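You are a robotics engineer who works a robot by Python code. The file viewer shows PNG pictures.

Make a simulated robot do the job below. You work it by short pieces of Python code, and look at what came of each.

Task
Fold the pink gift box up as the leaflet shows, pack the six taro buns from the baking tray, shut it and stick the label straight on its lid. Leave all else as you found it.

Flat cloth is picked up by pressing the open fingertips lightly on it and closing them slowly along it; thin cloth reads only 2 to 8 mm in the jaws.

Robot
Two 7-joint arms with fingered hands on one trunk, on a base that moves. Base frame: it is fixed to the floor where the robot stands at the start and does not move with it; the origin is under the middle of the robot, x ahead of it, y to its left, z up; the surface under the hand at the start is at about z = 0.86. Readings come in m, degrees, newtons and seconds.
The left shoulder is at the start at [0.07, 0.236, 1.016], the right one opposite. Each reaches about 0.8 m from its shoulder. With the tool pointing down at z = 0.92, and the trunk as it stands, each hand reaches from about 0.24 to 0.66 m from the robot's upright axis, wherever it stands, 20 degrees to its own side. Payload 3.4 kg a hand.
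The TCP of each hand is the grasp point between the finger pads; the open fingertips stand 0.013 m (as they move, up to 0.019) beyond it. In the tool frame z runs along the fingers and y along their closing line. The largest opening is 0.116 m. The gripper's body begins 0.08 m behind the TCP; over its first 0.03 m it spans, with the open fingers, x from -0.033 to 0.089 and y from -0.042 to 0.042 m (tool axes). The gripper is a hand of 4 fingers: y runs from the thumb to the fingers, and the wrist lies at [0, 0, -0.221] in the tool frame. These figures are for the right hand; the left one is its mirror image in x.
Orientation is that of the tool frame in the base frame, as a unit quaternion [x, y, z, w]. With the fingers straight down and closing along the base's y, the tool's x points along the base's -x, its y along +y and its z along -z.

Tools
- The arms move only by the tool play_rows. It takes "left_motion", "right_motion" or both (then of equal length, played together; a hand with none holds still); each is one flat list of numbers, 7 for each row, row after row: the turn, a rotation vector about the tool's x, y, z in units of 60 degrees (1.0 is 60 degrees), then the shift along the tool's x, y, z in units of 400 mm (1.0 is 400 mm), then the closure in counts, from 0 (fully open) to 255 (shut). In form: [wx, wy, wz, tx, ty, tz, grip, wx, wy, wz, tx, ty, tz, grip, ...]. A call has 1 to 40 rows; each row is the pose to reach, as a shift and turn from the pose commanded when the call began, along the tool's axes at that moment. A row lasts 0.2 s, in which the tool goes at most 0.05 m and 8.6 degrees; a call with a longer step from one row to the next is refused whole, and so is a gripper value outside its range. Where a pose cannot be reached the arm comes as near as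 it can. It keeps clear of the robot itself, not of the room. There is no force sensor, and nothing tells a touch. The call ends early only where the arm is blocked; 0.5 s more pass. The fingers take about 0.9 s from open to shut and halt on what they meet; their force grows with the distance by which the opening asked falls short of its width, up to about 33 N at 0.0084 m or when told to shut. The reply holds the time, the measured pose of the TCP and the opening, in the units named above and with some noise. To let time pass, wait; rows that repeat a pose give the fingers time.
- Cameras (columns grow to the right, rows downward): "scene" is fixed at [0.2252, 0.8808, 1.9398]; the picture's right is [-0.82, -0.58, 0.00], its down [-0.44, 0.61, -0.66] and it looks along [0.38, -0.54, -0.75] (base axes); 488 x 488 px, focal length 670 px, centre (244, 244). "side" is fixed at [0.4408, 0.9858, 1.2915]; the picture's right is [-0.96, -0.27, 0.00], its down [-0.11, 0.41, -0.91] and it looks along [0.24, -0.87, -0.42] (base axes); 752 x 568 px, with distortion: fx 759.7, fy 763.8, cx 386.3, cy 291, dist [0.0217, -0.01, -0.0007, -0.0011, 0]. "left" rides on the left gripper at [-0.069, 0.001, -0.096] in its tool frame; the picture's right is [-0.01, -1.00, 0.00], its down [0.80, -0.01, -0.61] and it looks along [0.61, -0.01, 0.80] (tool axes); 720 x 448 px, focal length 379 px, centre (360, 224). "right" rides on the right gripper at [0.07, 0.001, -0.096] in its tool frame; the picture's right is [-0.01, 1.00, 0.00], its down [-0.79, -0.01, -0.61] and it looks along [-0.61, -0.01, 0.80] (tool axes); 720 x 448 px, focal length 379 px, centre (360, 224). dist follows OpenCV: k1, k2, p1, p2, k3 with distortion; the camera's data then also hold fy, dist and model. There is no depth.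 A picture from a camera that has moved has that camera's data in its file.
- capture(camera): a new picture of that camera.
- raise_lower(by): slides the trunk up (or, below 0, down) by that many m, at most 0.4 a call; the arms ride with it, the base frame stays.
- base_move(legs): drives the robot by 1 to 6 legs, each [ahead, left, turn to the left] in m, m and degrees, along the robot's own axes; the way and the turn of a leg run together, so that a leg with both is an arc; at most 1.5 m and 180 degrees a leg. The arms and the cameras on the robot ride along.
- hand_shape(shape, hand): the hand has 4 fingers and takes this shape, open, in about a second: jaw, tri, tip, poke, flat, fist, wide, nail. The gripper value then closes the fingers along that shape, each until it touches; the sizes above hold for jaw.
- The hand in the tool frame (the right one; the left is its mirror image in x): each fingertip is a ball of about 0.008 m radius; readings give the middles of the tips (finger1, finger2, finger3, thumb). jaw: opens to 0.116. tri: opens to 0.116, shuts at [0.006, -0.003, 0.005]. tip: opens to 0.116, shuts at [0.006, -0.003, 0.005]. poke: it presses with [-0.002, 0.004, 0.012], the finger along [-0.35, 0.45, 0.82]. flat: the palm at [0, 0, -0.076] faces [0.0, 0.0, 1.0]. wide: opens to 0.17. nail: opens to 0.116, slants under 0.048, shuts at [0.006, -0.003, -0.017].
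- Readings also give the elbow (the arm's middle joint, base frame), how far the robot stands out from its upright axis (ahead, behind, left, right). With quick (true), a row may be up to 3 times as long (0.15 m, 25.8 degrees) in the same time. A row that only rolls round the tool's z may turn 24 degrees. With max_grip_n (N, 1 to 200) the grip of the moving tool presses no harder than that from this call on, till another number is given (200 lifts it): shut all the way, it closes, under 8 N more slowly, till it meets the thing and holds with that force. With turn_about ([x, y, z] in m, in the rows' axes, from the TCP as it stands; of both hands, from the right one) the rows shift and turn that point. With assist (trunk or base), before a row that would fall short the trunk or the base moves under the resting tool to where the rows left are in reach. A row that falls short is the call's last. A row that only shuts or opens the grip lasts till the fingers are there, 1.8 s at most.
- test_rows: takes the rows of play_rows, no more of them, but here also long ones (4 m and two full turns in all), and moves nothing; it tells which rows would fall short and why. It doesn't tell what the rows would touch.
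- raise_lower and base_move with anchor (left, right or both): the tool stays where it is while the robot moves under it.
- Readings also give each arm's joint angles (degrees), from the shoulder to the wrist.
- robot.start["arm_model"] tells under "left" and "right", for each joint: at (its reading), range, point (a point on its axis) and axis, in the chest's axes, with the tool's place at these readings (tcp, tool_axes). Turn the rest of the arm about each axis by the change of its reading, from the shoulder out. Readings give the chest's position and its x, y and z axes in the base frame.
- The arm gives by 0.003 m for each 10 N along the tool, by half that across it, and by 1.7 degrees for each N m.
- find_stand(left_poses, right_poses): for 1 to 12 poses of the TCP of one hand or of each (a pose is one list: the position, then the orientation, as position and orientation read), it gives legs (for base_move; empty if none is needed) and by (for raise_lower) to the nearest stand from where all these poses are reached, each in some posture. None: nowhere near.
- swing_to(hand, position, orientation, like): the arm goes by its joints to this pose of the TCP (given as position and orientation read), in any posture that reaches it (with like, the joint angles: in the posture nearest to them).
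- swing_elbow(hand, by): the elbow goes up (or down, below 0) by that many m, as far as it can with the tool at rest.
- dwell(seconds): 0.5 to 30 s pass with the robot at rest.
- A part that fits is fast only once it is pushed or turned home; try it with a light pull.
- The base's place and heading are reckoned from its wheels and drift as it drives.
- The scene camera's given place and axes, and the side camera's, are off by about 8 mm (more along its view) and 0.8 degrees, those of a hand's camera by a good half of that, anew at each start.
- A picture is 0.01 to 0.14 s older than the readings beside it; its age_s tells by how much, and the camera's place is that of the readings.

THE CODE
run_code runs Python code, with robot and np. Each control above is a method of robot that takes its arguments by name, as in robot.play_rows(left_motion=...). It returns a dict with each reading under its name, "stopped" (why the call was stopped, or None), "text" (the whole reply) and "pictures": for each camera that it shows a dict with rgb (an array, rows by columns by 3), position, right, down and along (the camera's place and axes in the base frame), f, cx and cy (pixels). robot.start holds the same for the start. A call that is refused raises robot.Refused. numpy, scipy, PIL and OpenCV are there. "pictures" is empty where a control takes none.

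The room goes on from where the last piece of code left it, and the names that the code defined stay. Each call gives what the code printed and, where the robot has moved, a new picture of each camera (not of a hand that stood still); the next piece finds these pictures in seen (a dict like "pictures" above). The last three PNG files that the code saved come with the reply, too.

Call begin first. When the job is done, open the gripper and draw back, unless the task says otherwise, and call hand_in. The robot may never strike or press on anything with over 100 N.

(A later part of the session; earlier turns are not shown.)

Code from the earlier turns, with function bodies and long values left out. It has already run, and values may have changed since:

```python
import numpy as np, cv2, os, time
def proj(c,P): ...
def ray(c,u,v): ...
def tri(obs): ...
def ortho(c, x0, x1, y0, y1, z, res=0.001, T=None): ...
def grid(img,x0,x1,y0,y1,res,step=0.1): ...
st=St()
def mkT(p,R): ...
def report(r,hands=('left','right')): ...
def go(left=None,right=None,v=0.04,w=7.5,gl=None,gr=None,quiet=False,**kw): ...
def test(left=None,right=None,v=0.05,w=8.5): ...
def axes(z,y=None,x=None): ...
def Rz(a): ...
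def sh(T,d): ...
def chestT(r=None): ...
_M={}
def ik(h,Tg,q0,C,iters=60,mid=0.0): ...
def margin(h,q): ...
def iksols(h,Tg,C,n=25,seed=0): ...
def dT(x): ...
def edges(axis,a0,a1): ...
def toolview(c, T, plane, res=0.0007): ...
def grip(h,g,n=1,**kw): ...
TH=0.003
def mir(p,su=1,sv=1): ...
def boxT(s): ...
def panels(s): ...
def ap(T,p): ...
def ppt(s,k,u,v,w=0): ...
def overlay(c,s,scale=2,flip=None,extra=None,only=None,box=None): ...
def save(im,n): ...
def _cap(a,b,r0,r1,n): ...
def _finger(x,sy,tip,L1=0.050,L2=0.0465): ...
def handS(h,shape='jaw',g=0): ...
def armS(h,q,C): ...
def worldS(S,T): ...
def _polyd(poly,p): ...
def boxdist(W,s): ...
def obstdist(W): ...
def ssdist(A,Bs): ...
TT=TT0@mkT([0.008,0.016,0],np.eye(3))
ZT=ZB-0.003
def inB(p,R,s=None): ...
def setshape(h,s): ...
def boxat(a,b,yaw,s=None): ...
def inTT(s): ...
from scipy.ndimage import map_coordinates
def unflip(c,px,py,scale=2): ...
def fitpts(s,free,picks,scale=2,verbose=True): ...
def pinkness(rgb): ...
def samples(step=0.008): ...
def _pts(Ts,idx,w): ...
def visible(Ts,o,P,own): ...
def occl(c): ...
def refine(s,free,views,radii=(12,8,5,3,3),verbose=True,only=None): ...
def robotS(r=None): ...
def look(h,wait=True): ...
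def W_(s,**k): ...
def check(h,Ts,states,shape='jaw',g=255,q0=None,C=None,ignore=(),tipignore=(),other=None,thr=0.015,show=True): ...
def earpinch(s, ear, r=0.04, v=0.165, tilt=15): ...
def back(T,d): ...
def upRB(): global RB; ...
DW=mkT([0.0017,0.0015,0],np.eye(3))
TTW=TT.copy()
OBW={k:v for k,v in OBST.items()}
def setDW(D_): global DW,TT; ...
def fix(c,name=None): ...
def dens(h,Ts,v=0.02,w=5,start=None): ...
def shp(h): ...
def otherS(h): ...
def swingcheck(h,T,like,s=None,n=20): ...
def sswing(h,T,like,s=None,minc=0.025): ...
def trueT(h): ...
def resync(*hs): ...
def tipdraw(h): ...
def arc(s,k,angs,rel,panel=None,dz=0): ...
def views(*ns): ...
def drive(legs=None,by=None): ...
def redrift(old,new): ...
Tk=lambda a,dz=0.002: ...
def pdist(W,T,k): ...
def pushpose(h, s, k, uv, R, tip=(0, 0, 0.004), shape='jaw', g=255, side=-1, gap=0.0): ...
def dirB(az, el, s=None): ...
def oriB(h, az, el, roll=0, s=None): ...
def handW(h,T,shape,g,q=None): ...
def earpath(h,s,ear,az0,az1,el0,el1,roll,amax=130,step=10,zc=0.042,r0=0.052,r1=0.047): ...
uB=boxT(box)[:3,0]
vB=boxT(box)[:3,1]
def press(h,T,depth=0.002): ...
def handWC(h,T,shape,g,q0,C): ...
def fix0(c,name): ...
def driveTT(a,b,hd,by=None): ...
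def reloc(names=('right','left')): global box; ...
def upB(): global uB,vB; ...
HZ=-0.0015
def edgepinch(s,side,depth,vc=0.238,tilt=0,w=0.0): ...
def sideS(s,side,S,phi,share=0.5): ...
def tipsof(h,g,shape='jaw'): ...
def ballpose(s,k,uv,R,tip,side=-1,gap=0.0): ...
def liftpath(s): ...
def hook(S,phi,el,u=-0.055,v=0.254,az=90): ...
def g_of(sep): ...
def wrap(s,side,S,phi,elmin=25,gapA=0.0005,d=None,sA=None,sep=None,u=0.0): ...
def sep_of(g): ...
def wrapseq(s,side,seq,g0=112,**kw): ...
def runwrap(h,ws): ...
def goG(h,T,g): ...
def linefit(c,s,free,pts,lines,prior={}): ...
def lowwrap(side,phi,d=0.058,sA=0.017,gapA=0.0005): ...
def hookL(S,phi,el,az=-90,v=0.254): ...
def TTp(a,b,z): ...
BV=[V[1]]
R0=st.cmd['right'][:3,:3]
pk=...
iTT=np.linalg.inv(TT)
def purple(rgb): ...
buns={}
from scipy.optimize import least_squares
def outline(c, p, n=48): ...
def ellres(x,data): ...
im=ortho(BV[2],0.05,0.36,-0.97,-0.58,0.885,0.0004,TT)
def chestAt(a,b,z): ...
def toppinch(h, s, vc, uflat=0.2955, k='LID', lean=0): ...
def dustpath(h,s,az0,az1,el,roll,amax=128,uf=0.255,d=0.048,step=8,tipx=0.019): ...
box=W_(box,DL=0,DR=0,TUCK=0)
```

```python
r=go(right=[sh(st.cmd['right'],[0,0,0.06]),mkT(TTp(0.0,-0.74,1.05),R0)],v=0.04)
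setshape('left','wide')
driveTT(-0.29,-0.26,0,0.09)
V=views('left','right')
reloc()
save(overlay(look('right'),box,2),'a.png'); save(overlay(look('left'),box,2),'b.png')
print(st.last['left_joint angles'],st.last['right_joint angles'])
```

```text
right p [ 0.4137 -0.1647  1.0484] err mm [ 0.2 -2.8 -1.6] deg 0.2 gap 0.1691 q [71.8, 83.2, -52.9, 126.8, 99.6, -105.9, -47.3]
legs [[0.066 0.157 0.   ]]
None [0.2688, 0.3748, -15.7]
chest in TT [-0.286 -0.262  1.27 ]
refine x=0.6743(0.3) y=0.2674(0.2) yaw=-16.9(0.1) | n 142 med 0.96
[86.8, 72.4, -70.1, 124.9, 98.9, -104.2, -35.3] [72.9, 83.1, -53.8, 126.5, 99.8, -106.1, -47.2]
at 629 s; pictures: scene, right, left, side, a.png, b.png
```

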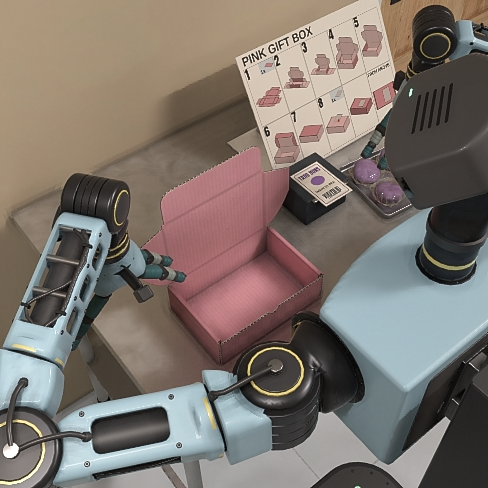

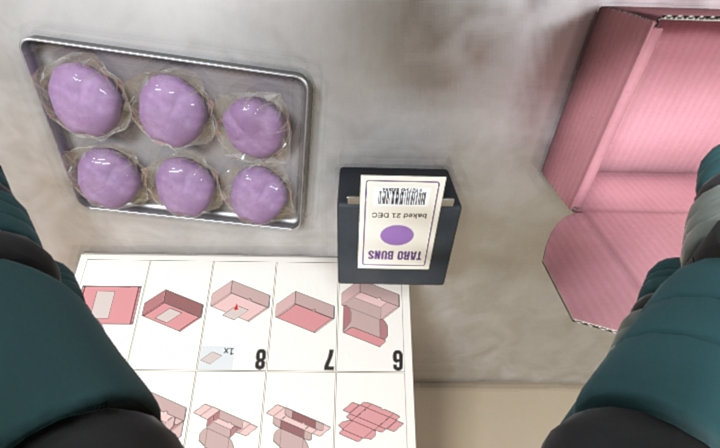

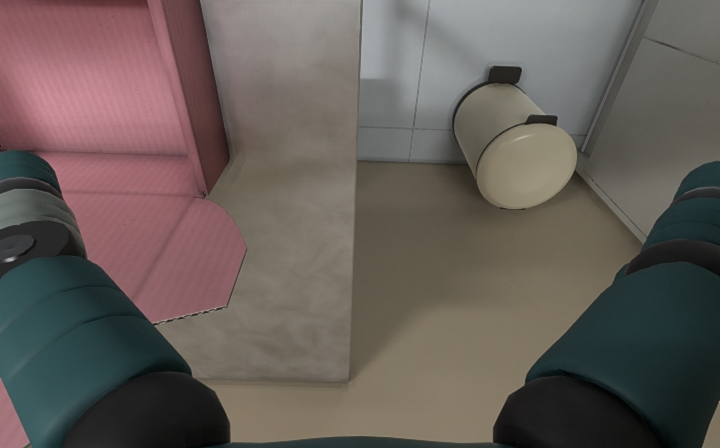

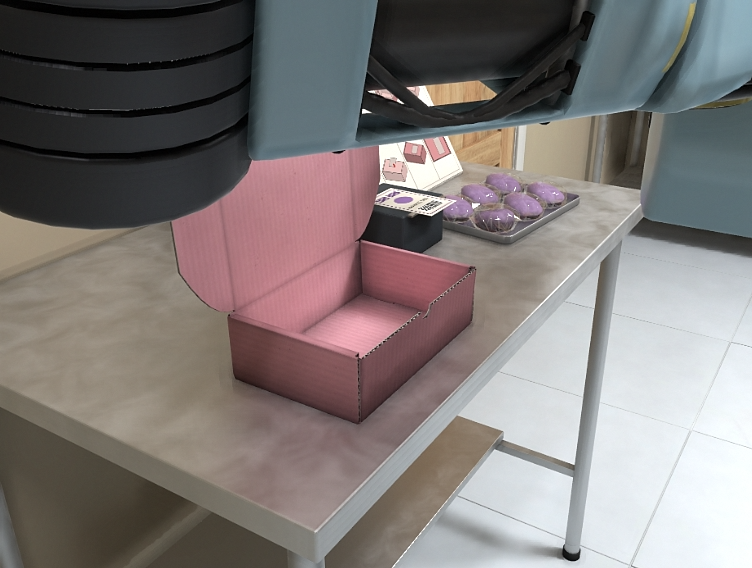

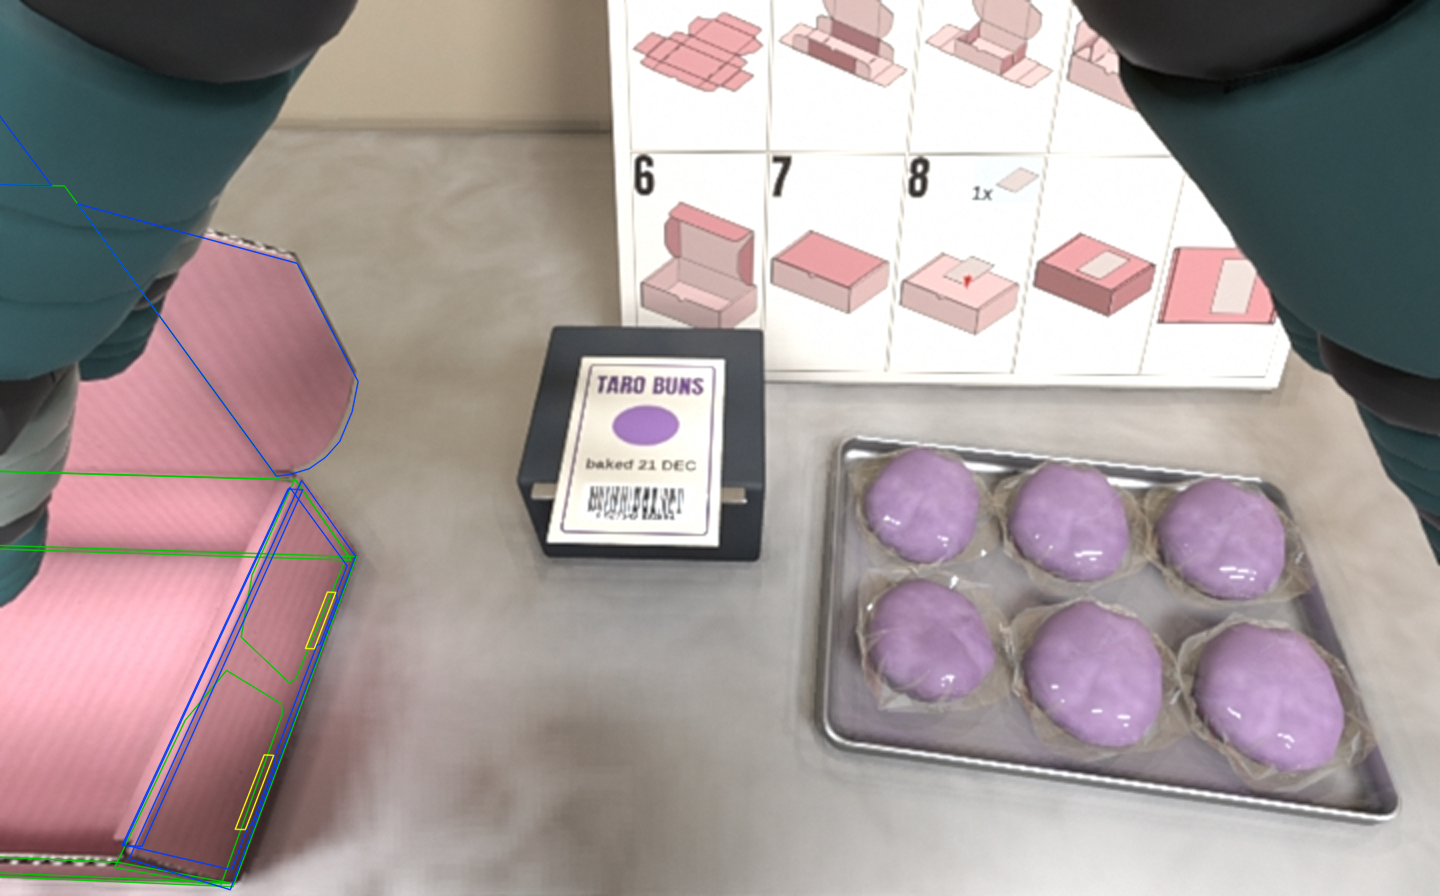

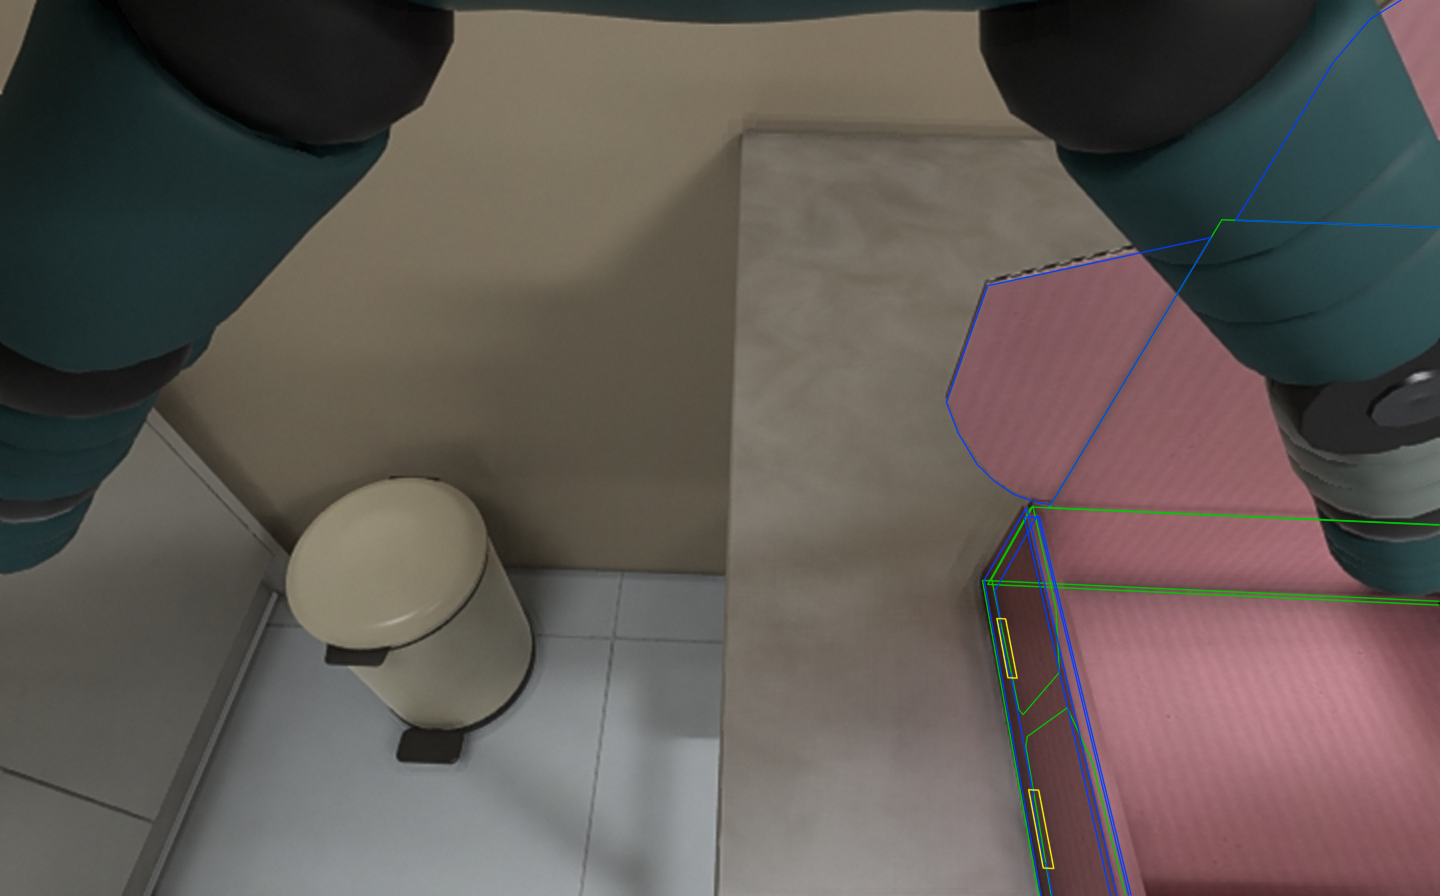

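```python
setshape('left','jaw'); grip('left',170); setshape('right','jaw'); grip('right',255,max_grip_n=14)
Th=toppinch('left',box,-0.03,uflat=0.2965)
Ta=sh(st.cmd['left'],[0,0,0.07]); Tb=back(Th,0.115)
Q,E,b=check('left',dens('left',[Ta,Tb,back(Th,0.04)]),box,'jaw',170,other=otherS('left'),thr=0.03)
DP,DS=dustpath('right',box,102,45,47,90,d=0.052,uf=0.25)
nK=uB
Tr0=sh(DP[0],0.012*uB-0.06*vB+[0,0,0.05]); Tr1=sh(DP[0],0.012*uB)
Q,E,b=check('right',dens('right',[Tr0,Tr1]),box,'jaw',255,thr=0.04)
O=handW('left',Th,'jaw',255)
check('right',DP,DS,'jaw',255,q0=Q[-1],tipignore=('DR',),other=O,thr=0.03)
for T,S in zip(DP[::2],DS[::2]):
    W=worldS(handS('right','jaw',255),T); d=pdist(W,panels(S)['DR'],'DR'); j=d.argmin(); l=ap(np.linalg.inv(panels(S)['DR']),W[j,:3]); print(S['DR'],'f%d.%d'%(j//14+1,j%14),np.round([l[0],-l[1]-0.1118],3),np.round(np.sort([d[14*f:14*f+14].min() for f in range(4)])*1000,1))
print(test(left=[Ta,Tb])[:40],test(right=[Tr0,Tr1])[:40])
```

```text
IKerr 0.0001 margin 8 q0 [  94.   72.  -75.  123.  102. -105.  -36.] q1 [ 100.    3.  -92.   61.  102.  -95. -122.] elbowmin 52
  near: TUCK 17.8@26 f3.13
 IKerr 0.0000 margin 11 q0 [  76.   80.  -59.  122.  100. -104.  -49.] q1 [ 66.  38. -62.  64. 110. -86. -81.] elbowmin 62
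  near: leaflet 7.6@13 plate, DR 12.0@15 f1.9
 IKerr 0.0000 margin 15 q0 [ 64.  41. -61.  69. 110. -85. -79.] q1 [ 44.  58. -55. 129.  54. -58.  21.] elbowmin 69
  near: DR_tip 0.0@16 f1.13, DR 0.0@8 f1.9, LID 10.4@16 f2.13, TUCK 14.4@16 f2.6, leaflet 28.0@0 wrist
0 f1.9 [0.28 0.05] [ 0.   4.1 36.8 41.3]
16 f1.9 [0.28 0.05] [ 0.   5.  35.1 40.5]
32 f1.9 [0.28  0.051] [ 0.   5.7 32.6 38.7]
48 f1.9 [0.28  0.051] [ 0.   6.3 29.4 35.9]
64 f1.9 [0.28  0.052] [ 0.   6.6 25.5 32.3]
80 f1.9 [0.28  0.052] [ 0.   6.8 21.  27.8]
96 f1.13 [0.254 0.05 ] [ 0.   7.3 15.9 23.2]
112 f1.13 [0.254 0.051] [ 0.   7.6 10.4 18. ]
128 f1.13 [0.254 0.052] [ 0.   4.7  7.8 12.4]
every row is in reach
left fingertips at every row is in reach
right fingertips a
at 637 s; pictures: scene, right, left, side
```

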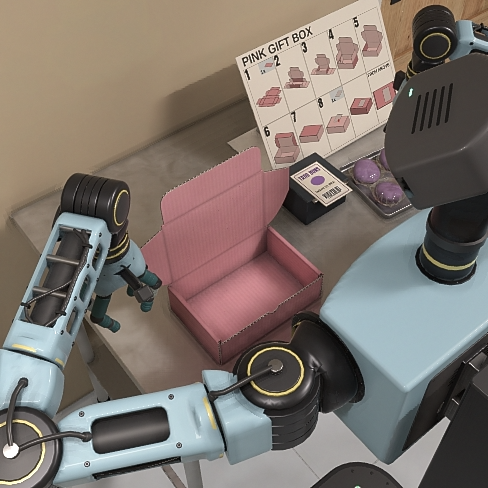

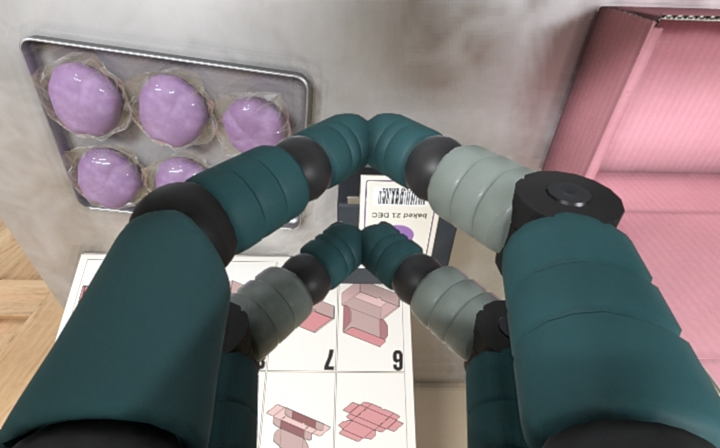

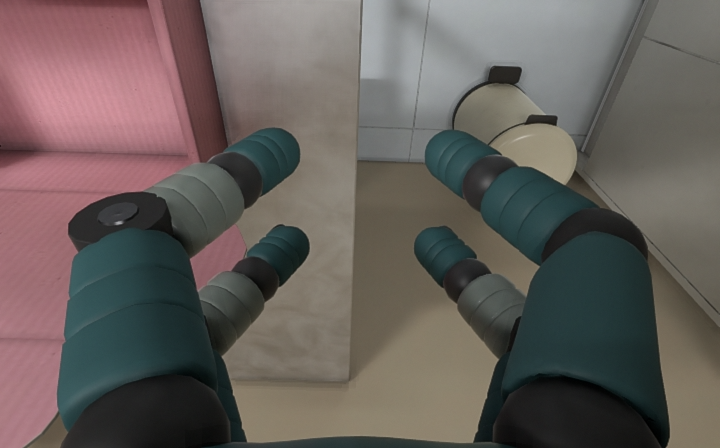

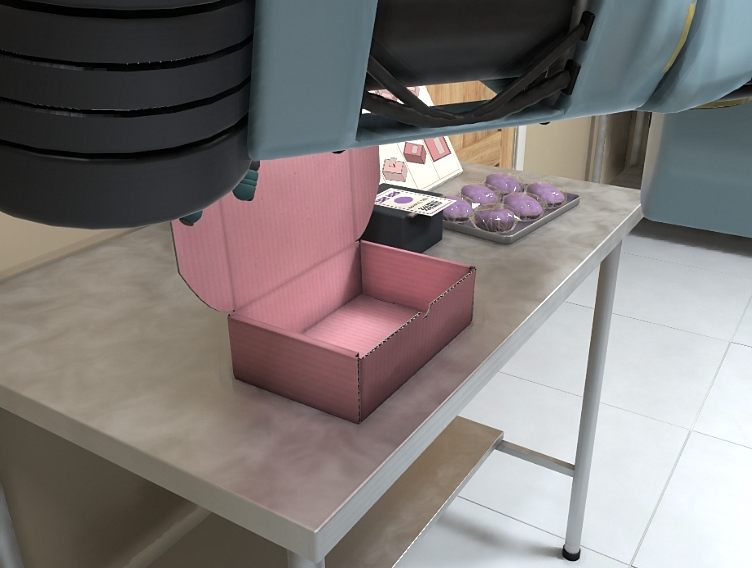

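```python
DP,DS=dustpath('right',box,100,45,47,90,d=0.052,uf=0.24)
Tr0=sh(DP[0],-0.03*uB-0.06*vB+[0,0,0.03]); Tr0b=sh(DP[0],0.010*uB-0.035*vB+[0,0,0.01]); Tr1=sh(DP[0],0.010*uB)
Q,E,b=check('right',dens('right',[Tr0,Tr0b,Tr1]),box,'jaw',255,thr=0.04)
r=go(left=[Ta,Tb,back(Th,0.075)],v=0.04)
r=go(right=[Tr0],v=0.04)
resync('left','right')
V=views('left','right')
box=refine(box,['x','y','yaw','LID','TUCK'],V); upB()
save(overlay(V[0],box,2,flip=True),'a.png'); save(overlay(V[1],box,2),'b.png')
```

```text
IKerr 0.0000 margin 12 q0 [  75.   81.  -59.  123.  100. -103.  -49.] q1 [ 63.  39. -60.  67. 108. -84. -79.] elbowmin 65
  near: DR 10.0@15 f1.7, leaflet 11.4@13 plate
left p [0.7542 0.2116 1.1563] err mm [-0.6 -0.   0.1] deg 0.5 gap 0.0374 q [99.8, 1.7, -84.0, 59.1, 97.5, -101.9, -122.0]
right p [0.6945 0.0251 1.0519] err mm [-0.8 -2.7 -1.2] deg 0.3 gap 0.0 q [59.9, 53.7, -55.4, 79.5, 113.4, -87.3, -78.4]
resync left [-1.6 -0.1 -0.2] 0.38
resync right [-0.3 -2.6 -2.2] 0.25
refine x=0.6727(0.3) y=0.2656(0.4) yaw=-15.9(0.1) LID=0.5(0.1) TUCK=1.3(1.1) | n 107 med 0.44
at 644 s; pictures: scene, right, left, side, a.png, b.png
```

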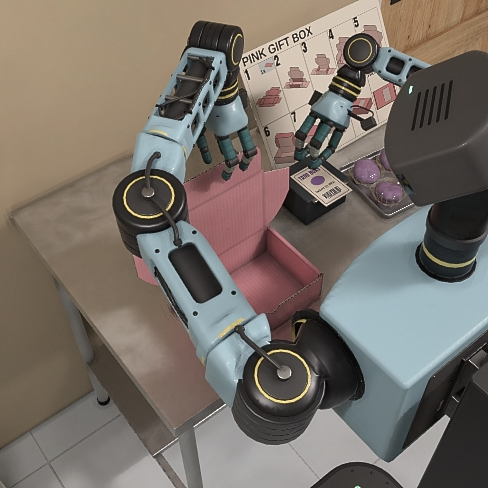

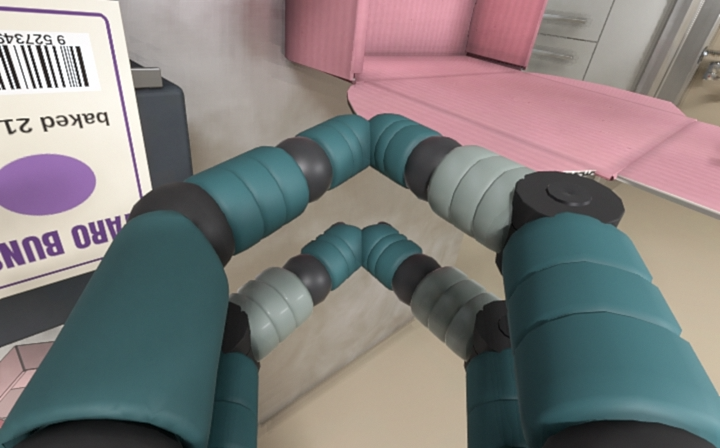

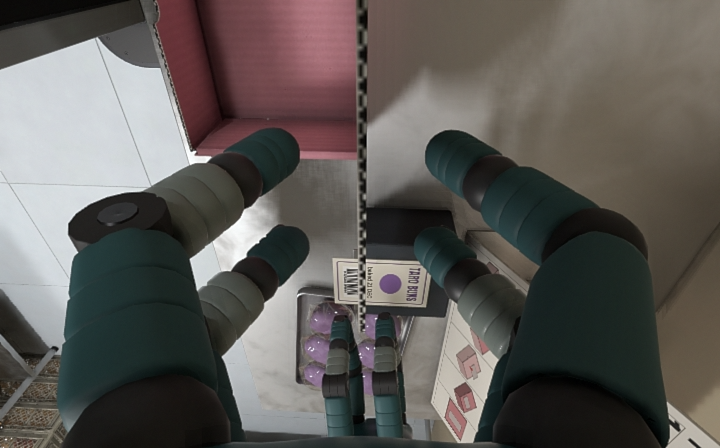

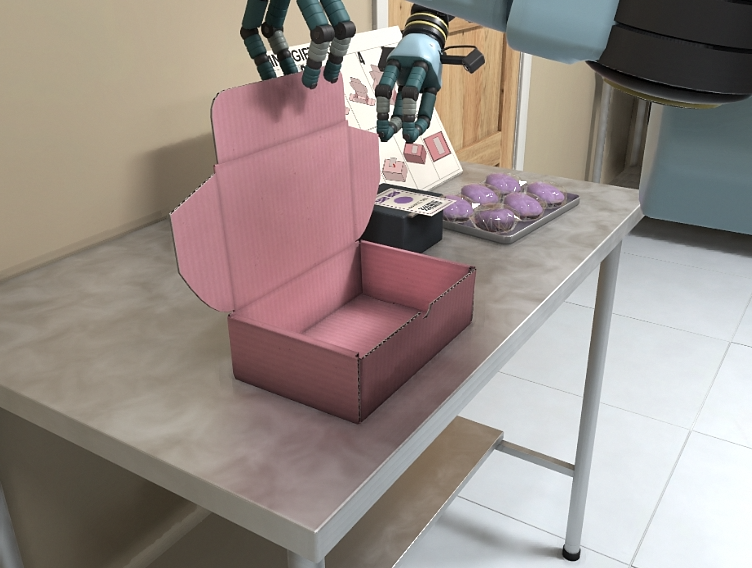

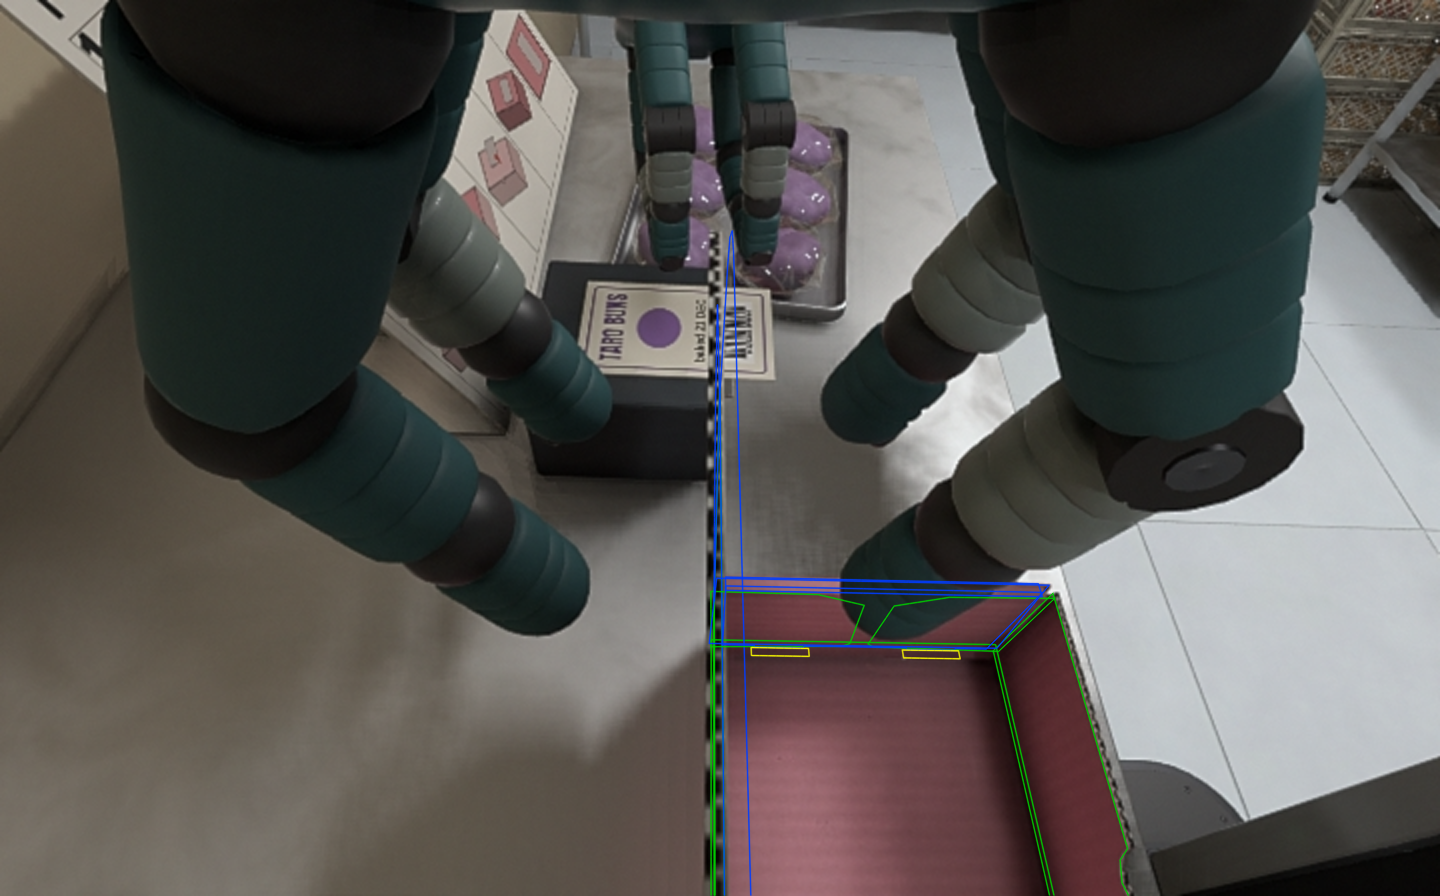

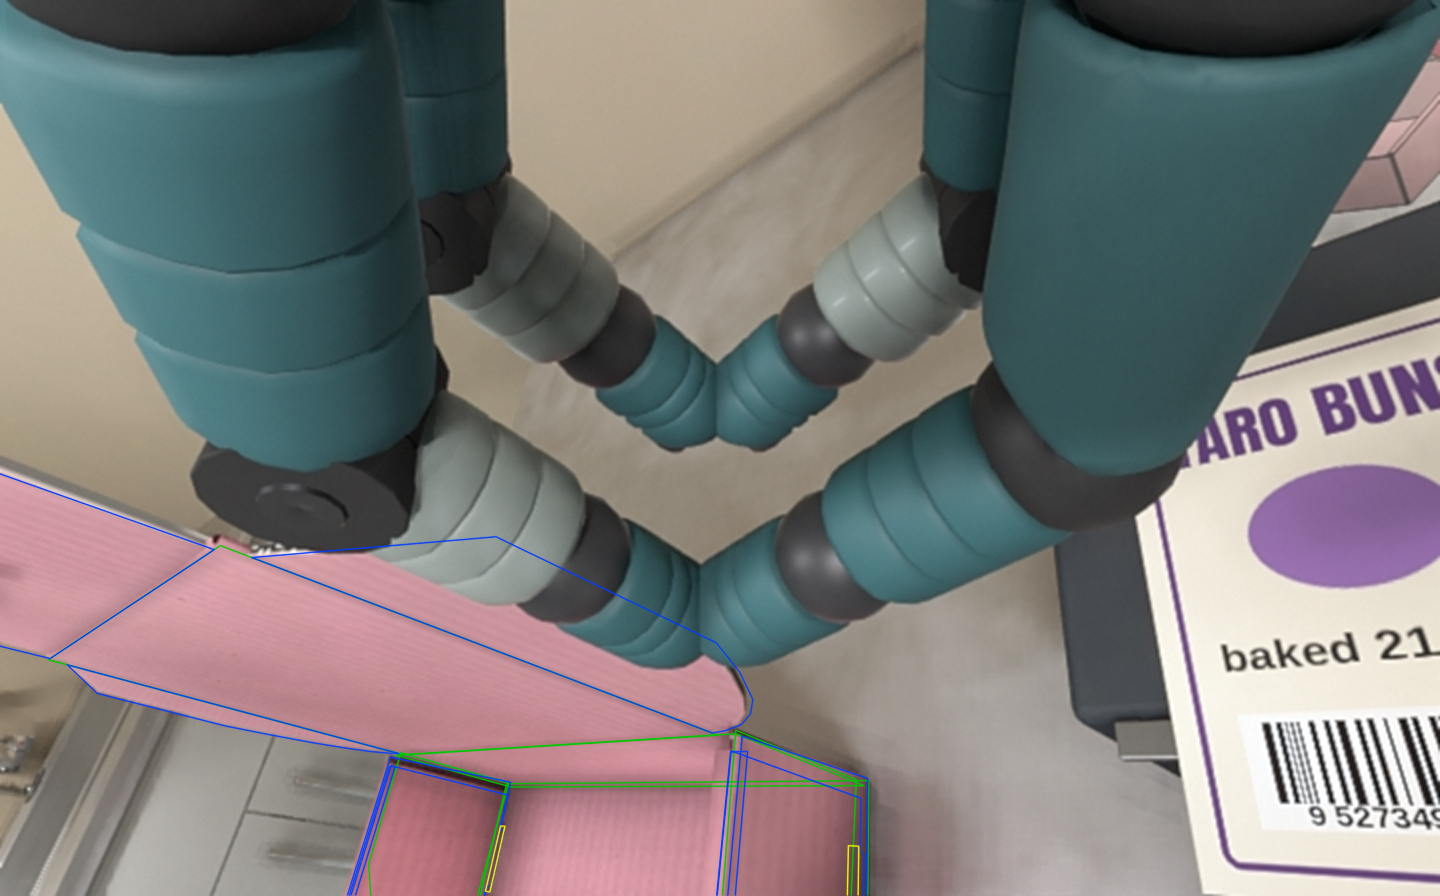

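```python
box=W_(box,TUCK=0,yaw=-16.3); upB()
T=st.cmd['left']@mkT([0,0,0.0735],np.eye(3))
print('pinch at',np.round(ap(np.linalg.inv(panels(box)['LID']),ap(T,[0,0,0.004])),4))
r=go(left=T,v=0.015)
grip('left',255,max_grip_n=30)
r=go(left=T@mkT([0,0,0.0025],np.eye(3)),v=0.003); print(st.last['left_fingertips'])
DP,DS=dustpath('right',box,100,45,47,90,d=0.052,uf=0.24)
Tr0b=sh(DP[0],0.010*uB-0.035*vB+[0,0,0.01]); Tr1=sh(DP[0],0.010*uB)
r=go(right=[Tr0b,Tr1],v=0.02); resync('right')
r=go(right=DP[:9],v=0.006,w=4)
V=views('left','right','side')
t=refine(W_(box,DR=60),['x','y','yaw','DR'],V)
save(overlay(V[0],t,2,flip=True),'a.png'); save(overlay(V[1],t,2),'b.png'); print(st.last['left_fingertips'],st.last['right_fingertips'])
```

```text
pinch at [ 0.2978 -0.0289 -0.001 ]
left p [0.7505 0.2128 1.0852] err mm [ 0.7 -0.2  2.6] deg 0.1 gap 0.0374 q [92.6, 4.3, -87.8, 65.1, 93.5, -94.7, -119.7]
left p [0.7502 0.2137 1.0828] err mm [0.5 0.7 2.7] deg 0.1 gap 0.0008 q [92.4, 4.3, -87.8, 65.2, 93.4, -94.6, -119.7]
[[-0.019, 0.0072, 0.0046], [0.0192, 0.009, 0.003], [0.0188, -0.0035, 0.0039], [-0.0183, -0.0049, 0.0037]]
right p [0.7503 0.0744 1.0252] err mm [-0.6  1.7  2. ] deg 0.1 gap 0.0 q [62.0, 39.6, -58.0, 67.8, 107.3, -84.8, -79.2]
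resync right [-0.1  2.4  1.5] 0.10
right p [0.6892 0.0983 1.0258] err mm [-0.5 -1.2  0.3] deg 0.2 gap 0.0 q [48.9, 64.2, -57.5, 110.1, 98.3, -55.0, -39.8]
refine x=0.6765(0.2) y=0.2746(0.2) yaw=-22.0(0.1) DR=48.5(0.3) | n 330 med 1.05
[[-0.0194, 0.0058, 0.0047], [0.0192, 0.009, 0.003], [0.0188, -0.0035, 0.0039], [-0.0182, -0.0062, 0.0045]] [[0.0187, 0.0073, 0.0042], [-0.0189, 0.0047, 0.0035], [-0.0202, -0.0051, 0.0039], [0.0188, -0.0033, 0.0039]]
at 655 s; pictures: scene, right, left, side, a.png, b.png
```

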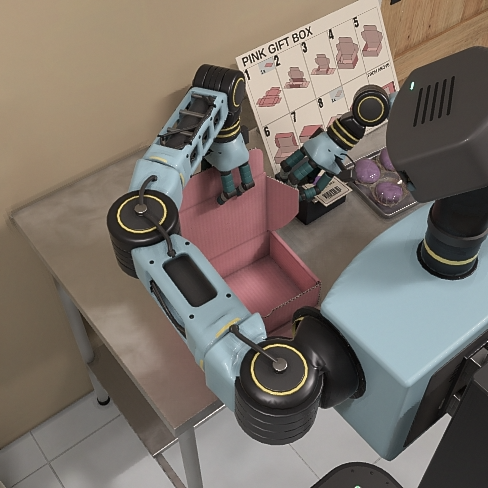

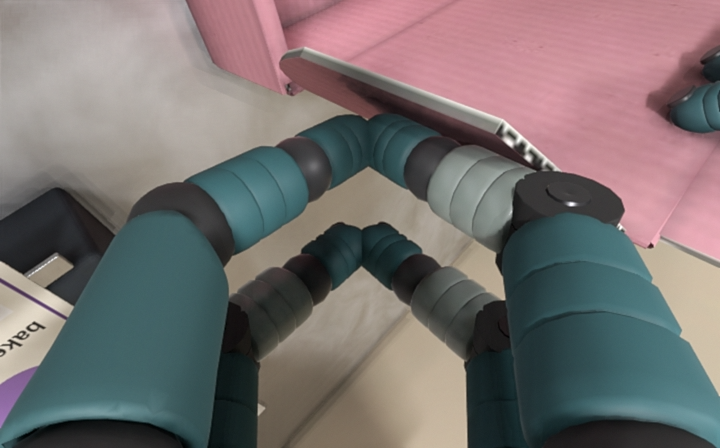

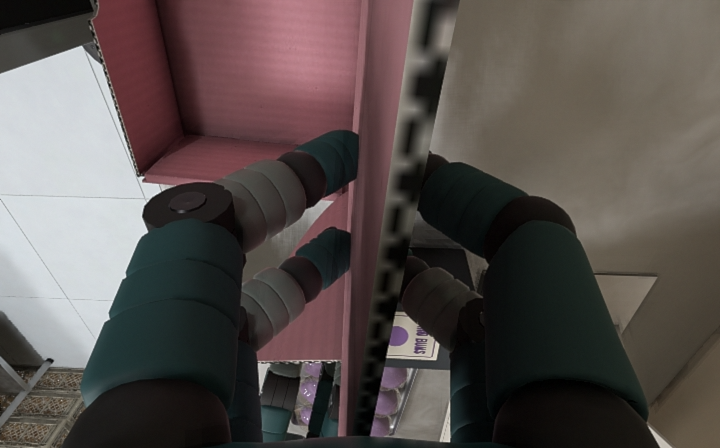

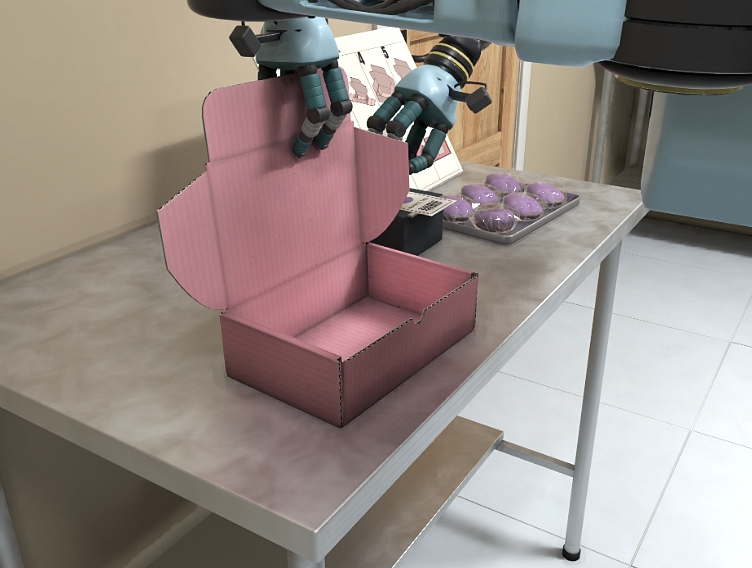

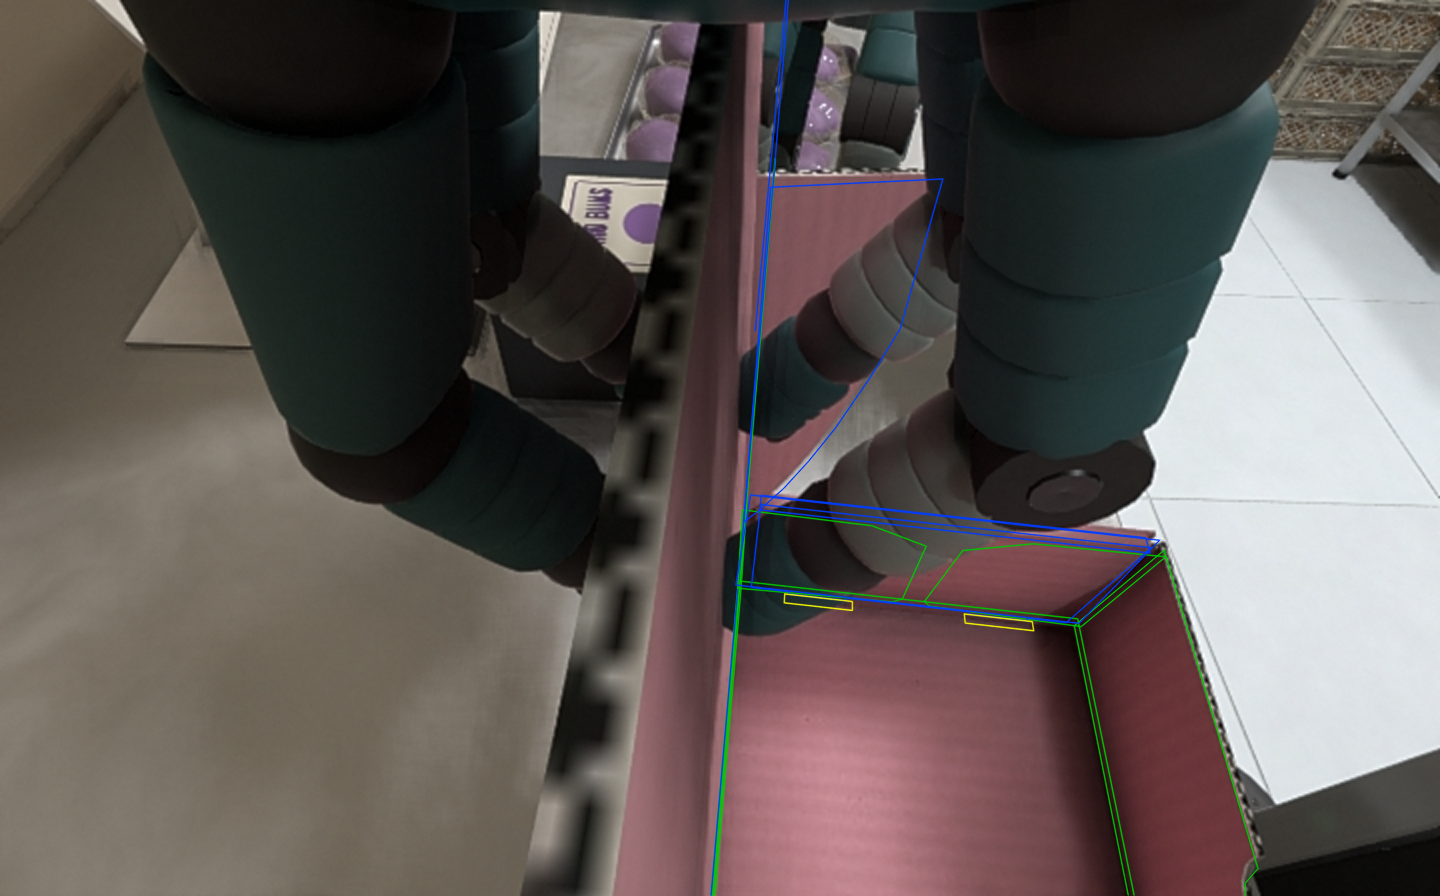

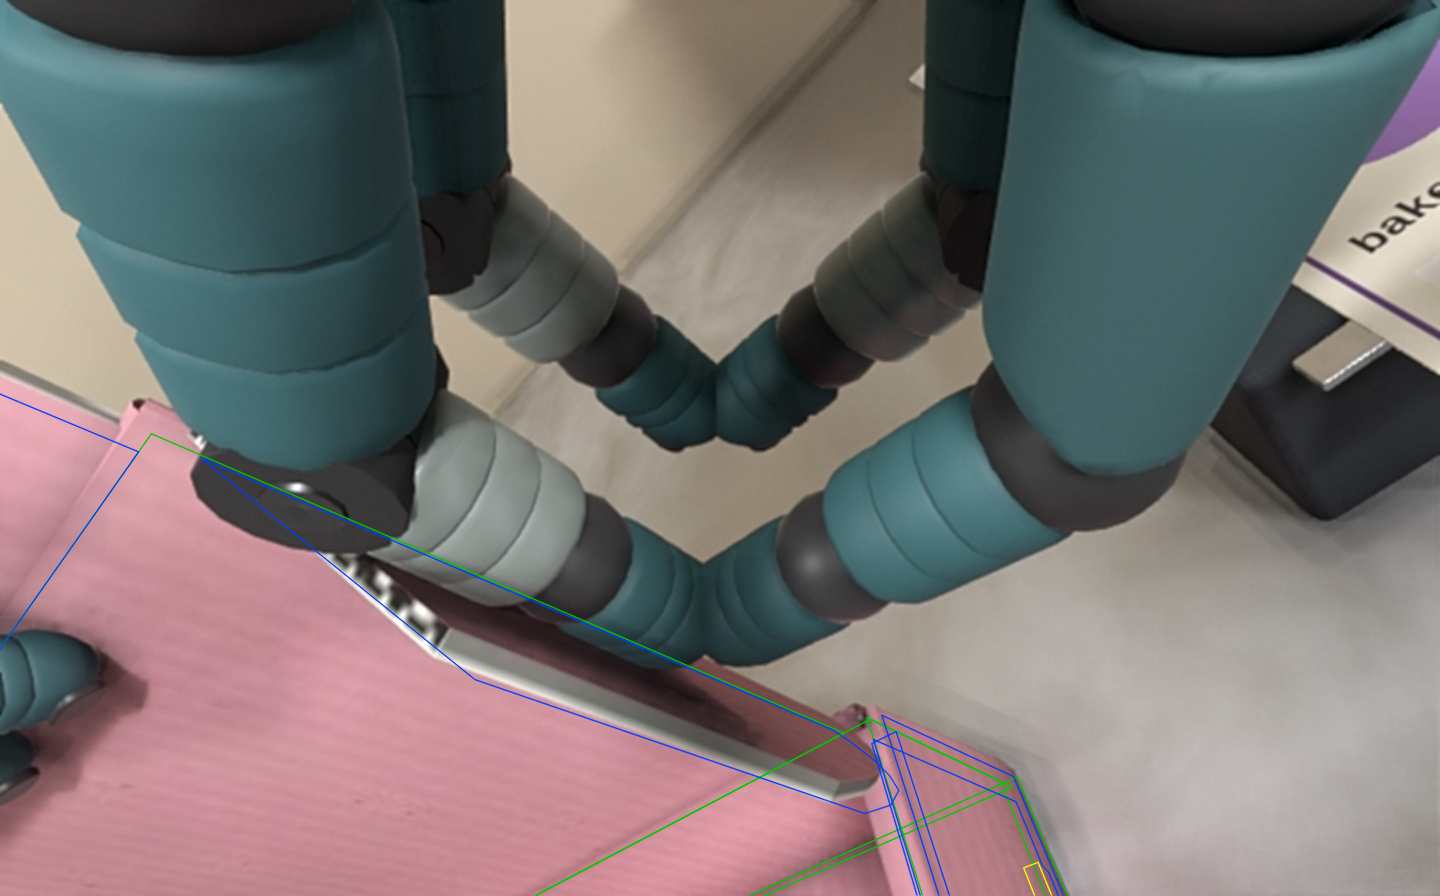

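```python
V=views('left','right','side','scene')
t=refine(W_(t,TUCK=-8),['x','y','z','yaw','roll','pitch','LID','TUCK','DR'],V,radii=(20,14,9,6,4,3))
save(overlay(V[2],t,2,box=(130,40,520,450)),'a.png'); save(overlay(V[1],t,2),'b.png')
print('corner heights mm',np.round([(ppt(t,'base',u,v,-TH)[2]-ZT)*1000 for u in (-0.079,0.079) for v in (0.123,-0.123)],1))
print('pinch at',np.round(ap(np.linalg.inv(panels(t)['LID']),ap(trueT('left'),[0,0,0.004])),4))
print('gap pusher',pdist(worldS(handS('right','jaw',255),trueT('right')),panels(t)['DR'],'DR').min())
```

```text
refine x=0.6762(0.2) y=0.2738(0.2) z=0.8622(0.2) yaw=-21.7(0.1) roll=-0.4(0.1) pitch=-0.7(0.2) LID=-1.2(0.3) TUCK=1.4(1.1) DR=49.5(0.4) | n 465 med 0.71
corner heights mm [-1.3  0.3  0.5  2.1]
pinch at [ 0.2952 -0.0303 -0.0023]
gap pusher -0.0005963598859304968
at 655 s; pictures: scene, side, a.png, b.png
```

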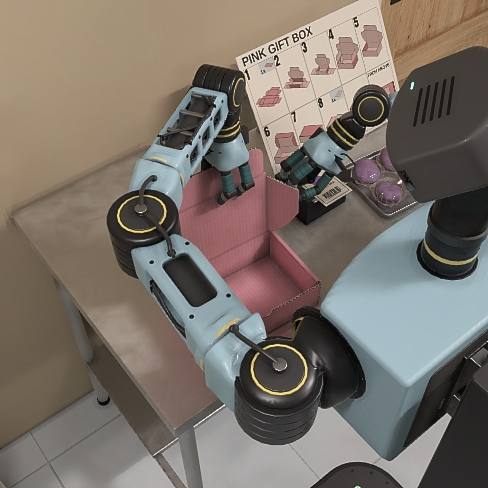

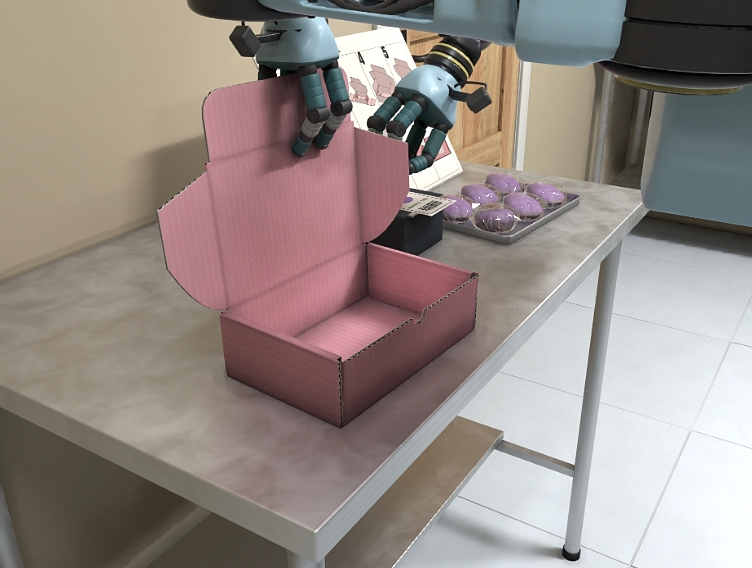

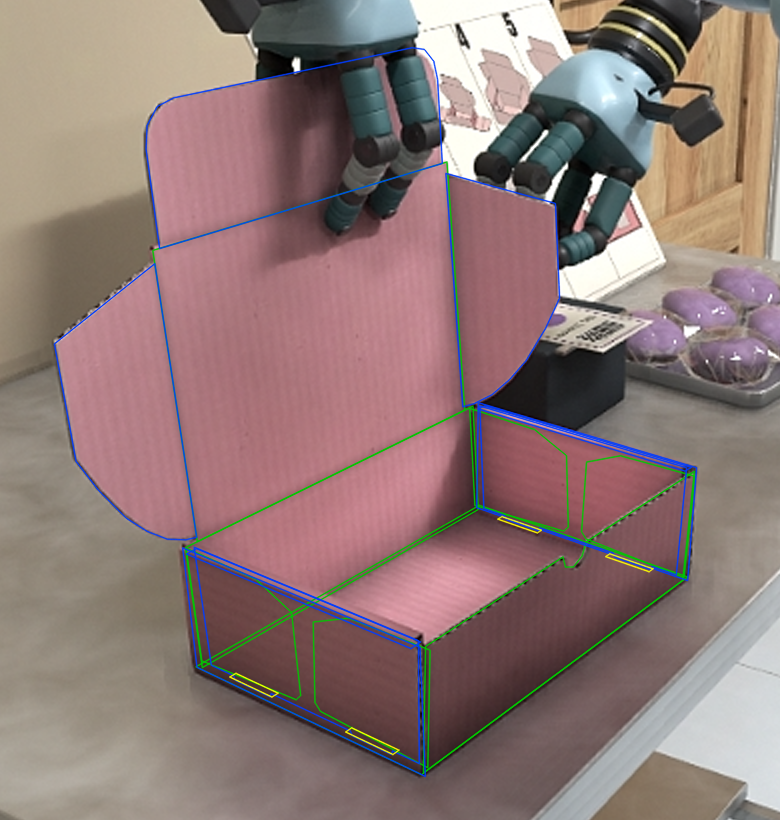

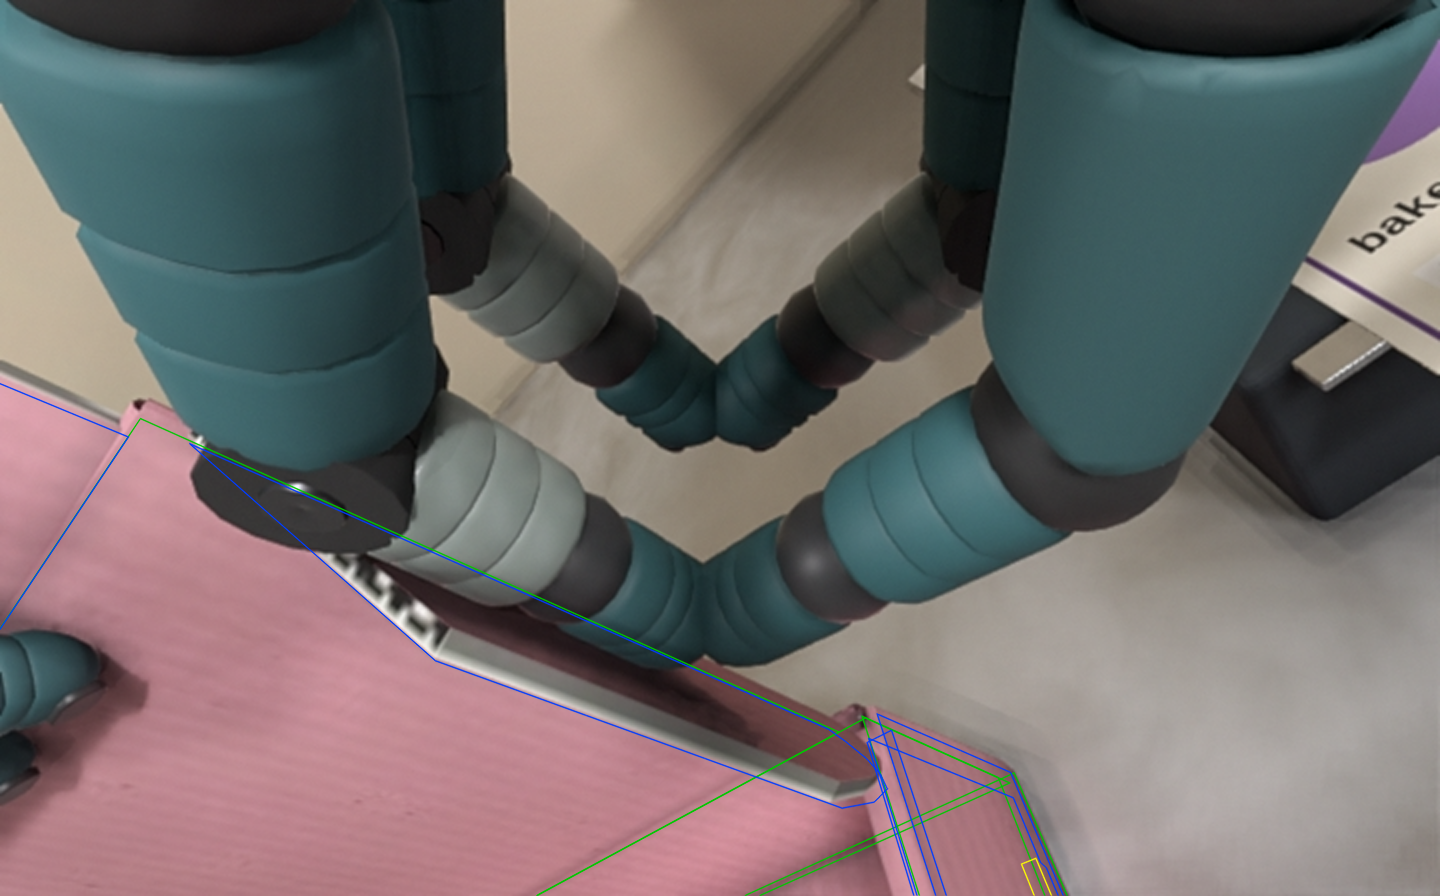

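```python
def dustpose(h,s,a,az0=100,az1=45,el=47,uf=0.24,d=0.052):
    k='DL' if h=='left' else 'DR'; sv=1 if h=='left' else -1
    R=oriB(h,-sv*(az0+(az1-az0)*min(a/128,1)),el,-sv*90,s)
    return pushpose(h,W_(s,**{k:a}),k,(uf,sv*(0.1118+d)),R,tip=(0.019*(1 if h=='right' else -1),0,0.004))
def dustto(h,s,a0,a1,step=6,**kw):
    As=np.linspace(a0,a1,int(np.ceil(abs(a1-a0)/step))+1)[1:]; Ts=[dustpose(h,s,a,**kw) for a in As]
    return go(**{h:Ts},v=0.006,w=4,quiet=True)
r=dustto('right',t,52,100)
V=views('left','right','side','scene')
t=refine(W_(t,DR=100),['x','y','z','yaw','roll','pitch','LID','DR'],V,radii=(20,14,9,6,4,3))
save(overlay(V[2],t,2,box=(130,40,520,450)),'a.png'); save(overlay(V[1],t,2),'b.png')
print('gap pusher',pdist(worldS(handS('right','jaw',255),trueT('right')),panels(t)['DR'],'DR').min()); report(st.last)
```

```text
refine x=0.6762(0.2) y=0.2742(0.3) z=0.8625(0.2) yaw=-21.6(0.1) roll=-0.4(0.1) pitch=-0.7(0.2) LID=-1.2(0.2) DR=101.9(0.5) | n 449 med 0.72
gap pusher 0.0015735167279656796
left p [0.7504 0.2138 1.0824] err mm [0.7 0.8 2.3] deg 0.2 gap 0.0014 q [92.3, 4.1, -87.8, 64.8, 93.4, -94.6, -120.3]
right p [0.6746 0.1365 1.0289] err mm [ 0.5 -1.1 -0.4] deg 0.2 gap 0.0 q [45.9, 66.4, -60.0, 129.2, 63.5, -49.0, 8.5]
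at 658 s; pictures: scene, right, side, a.png, b.png
```

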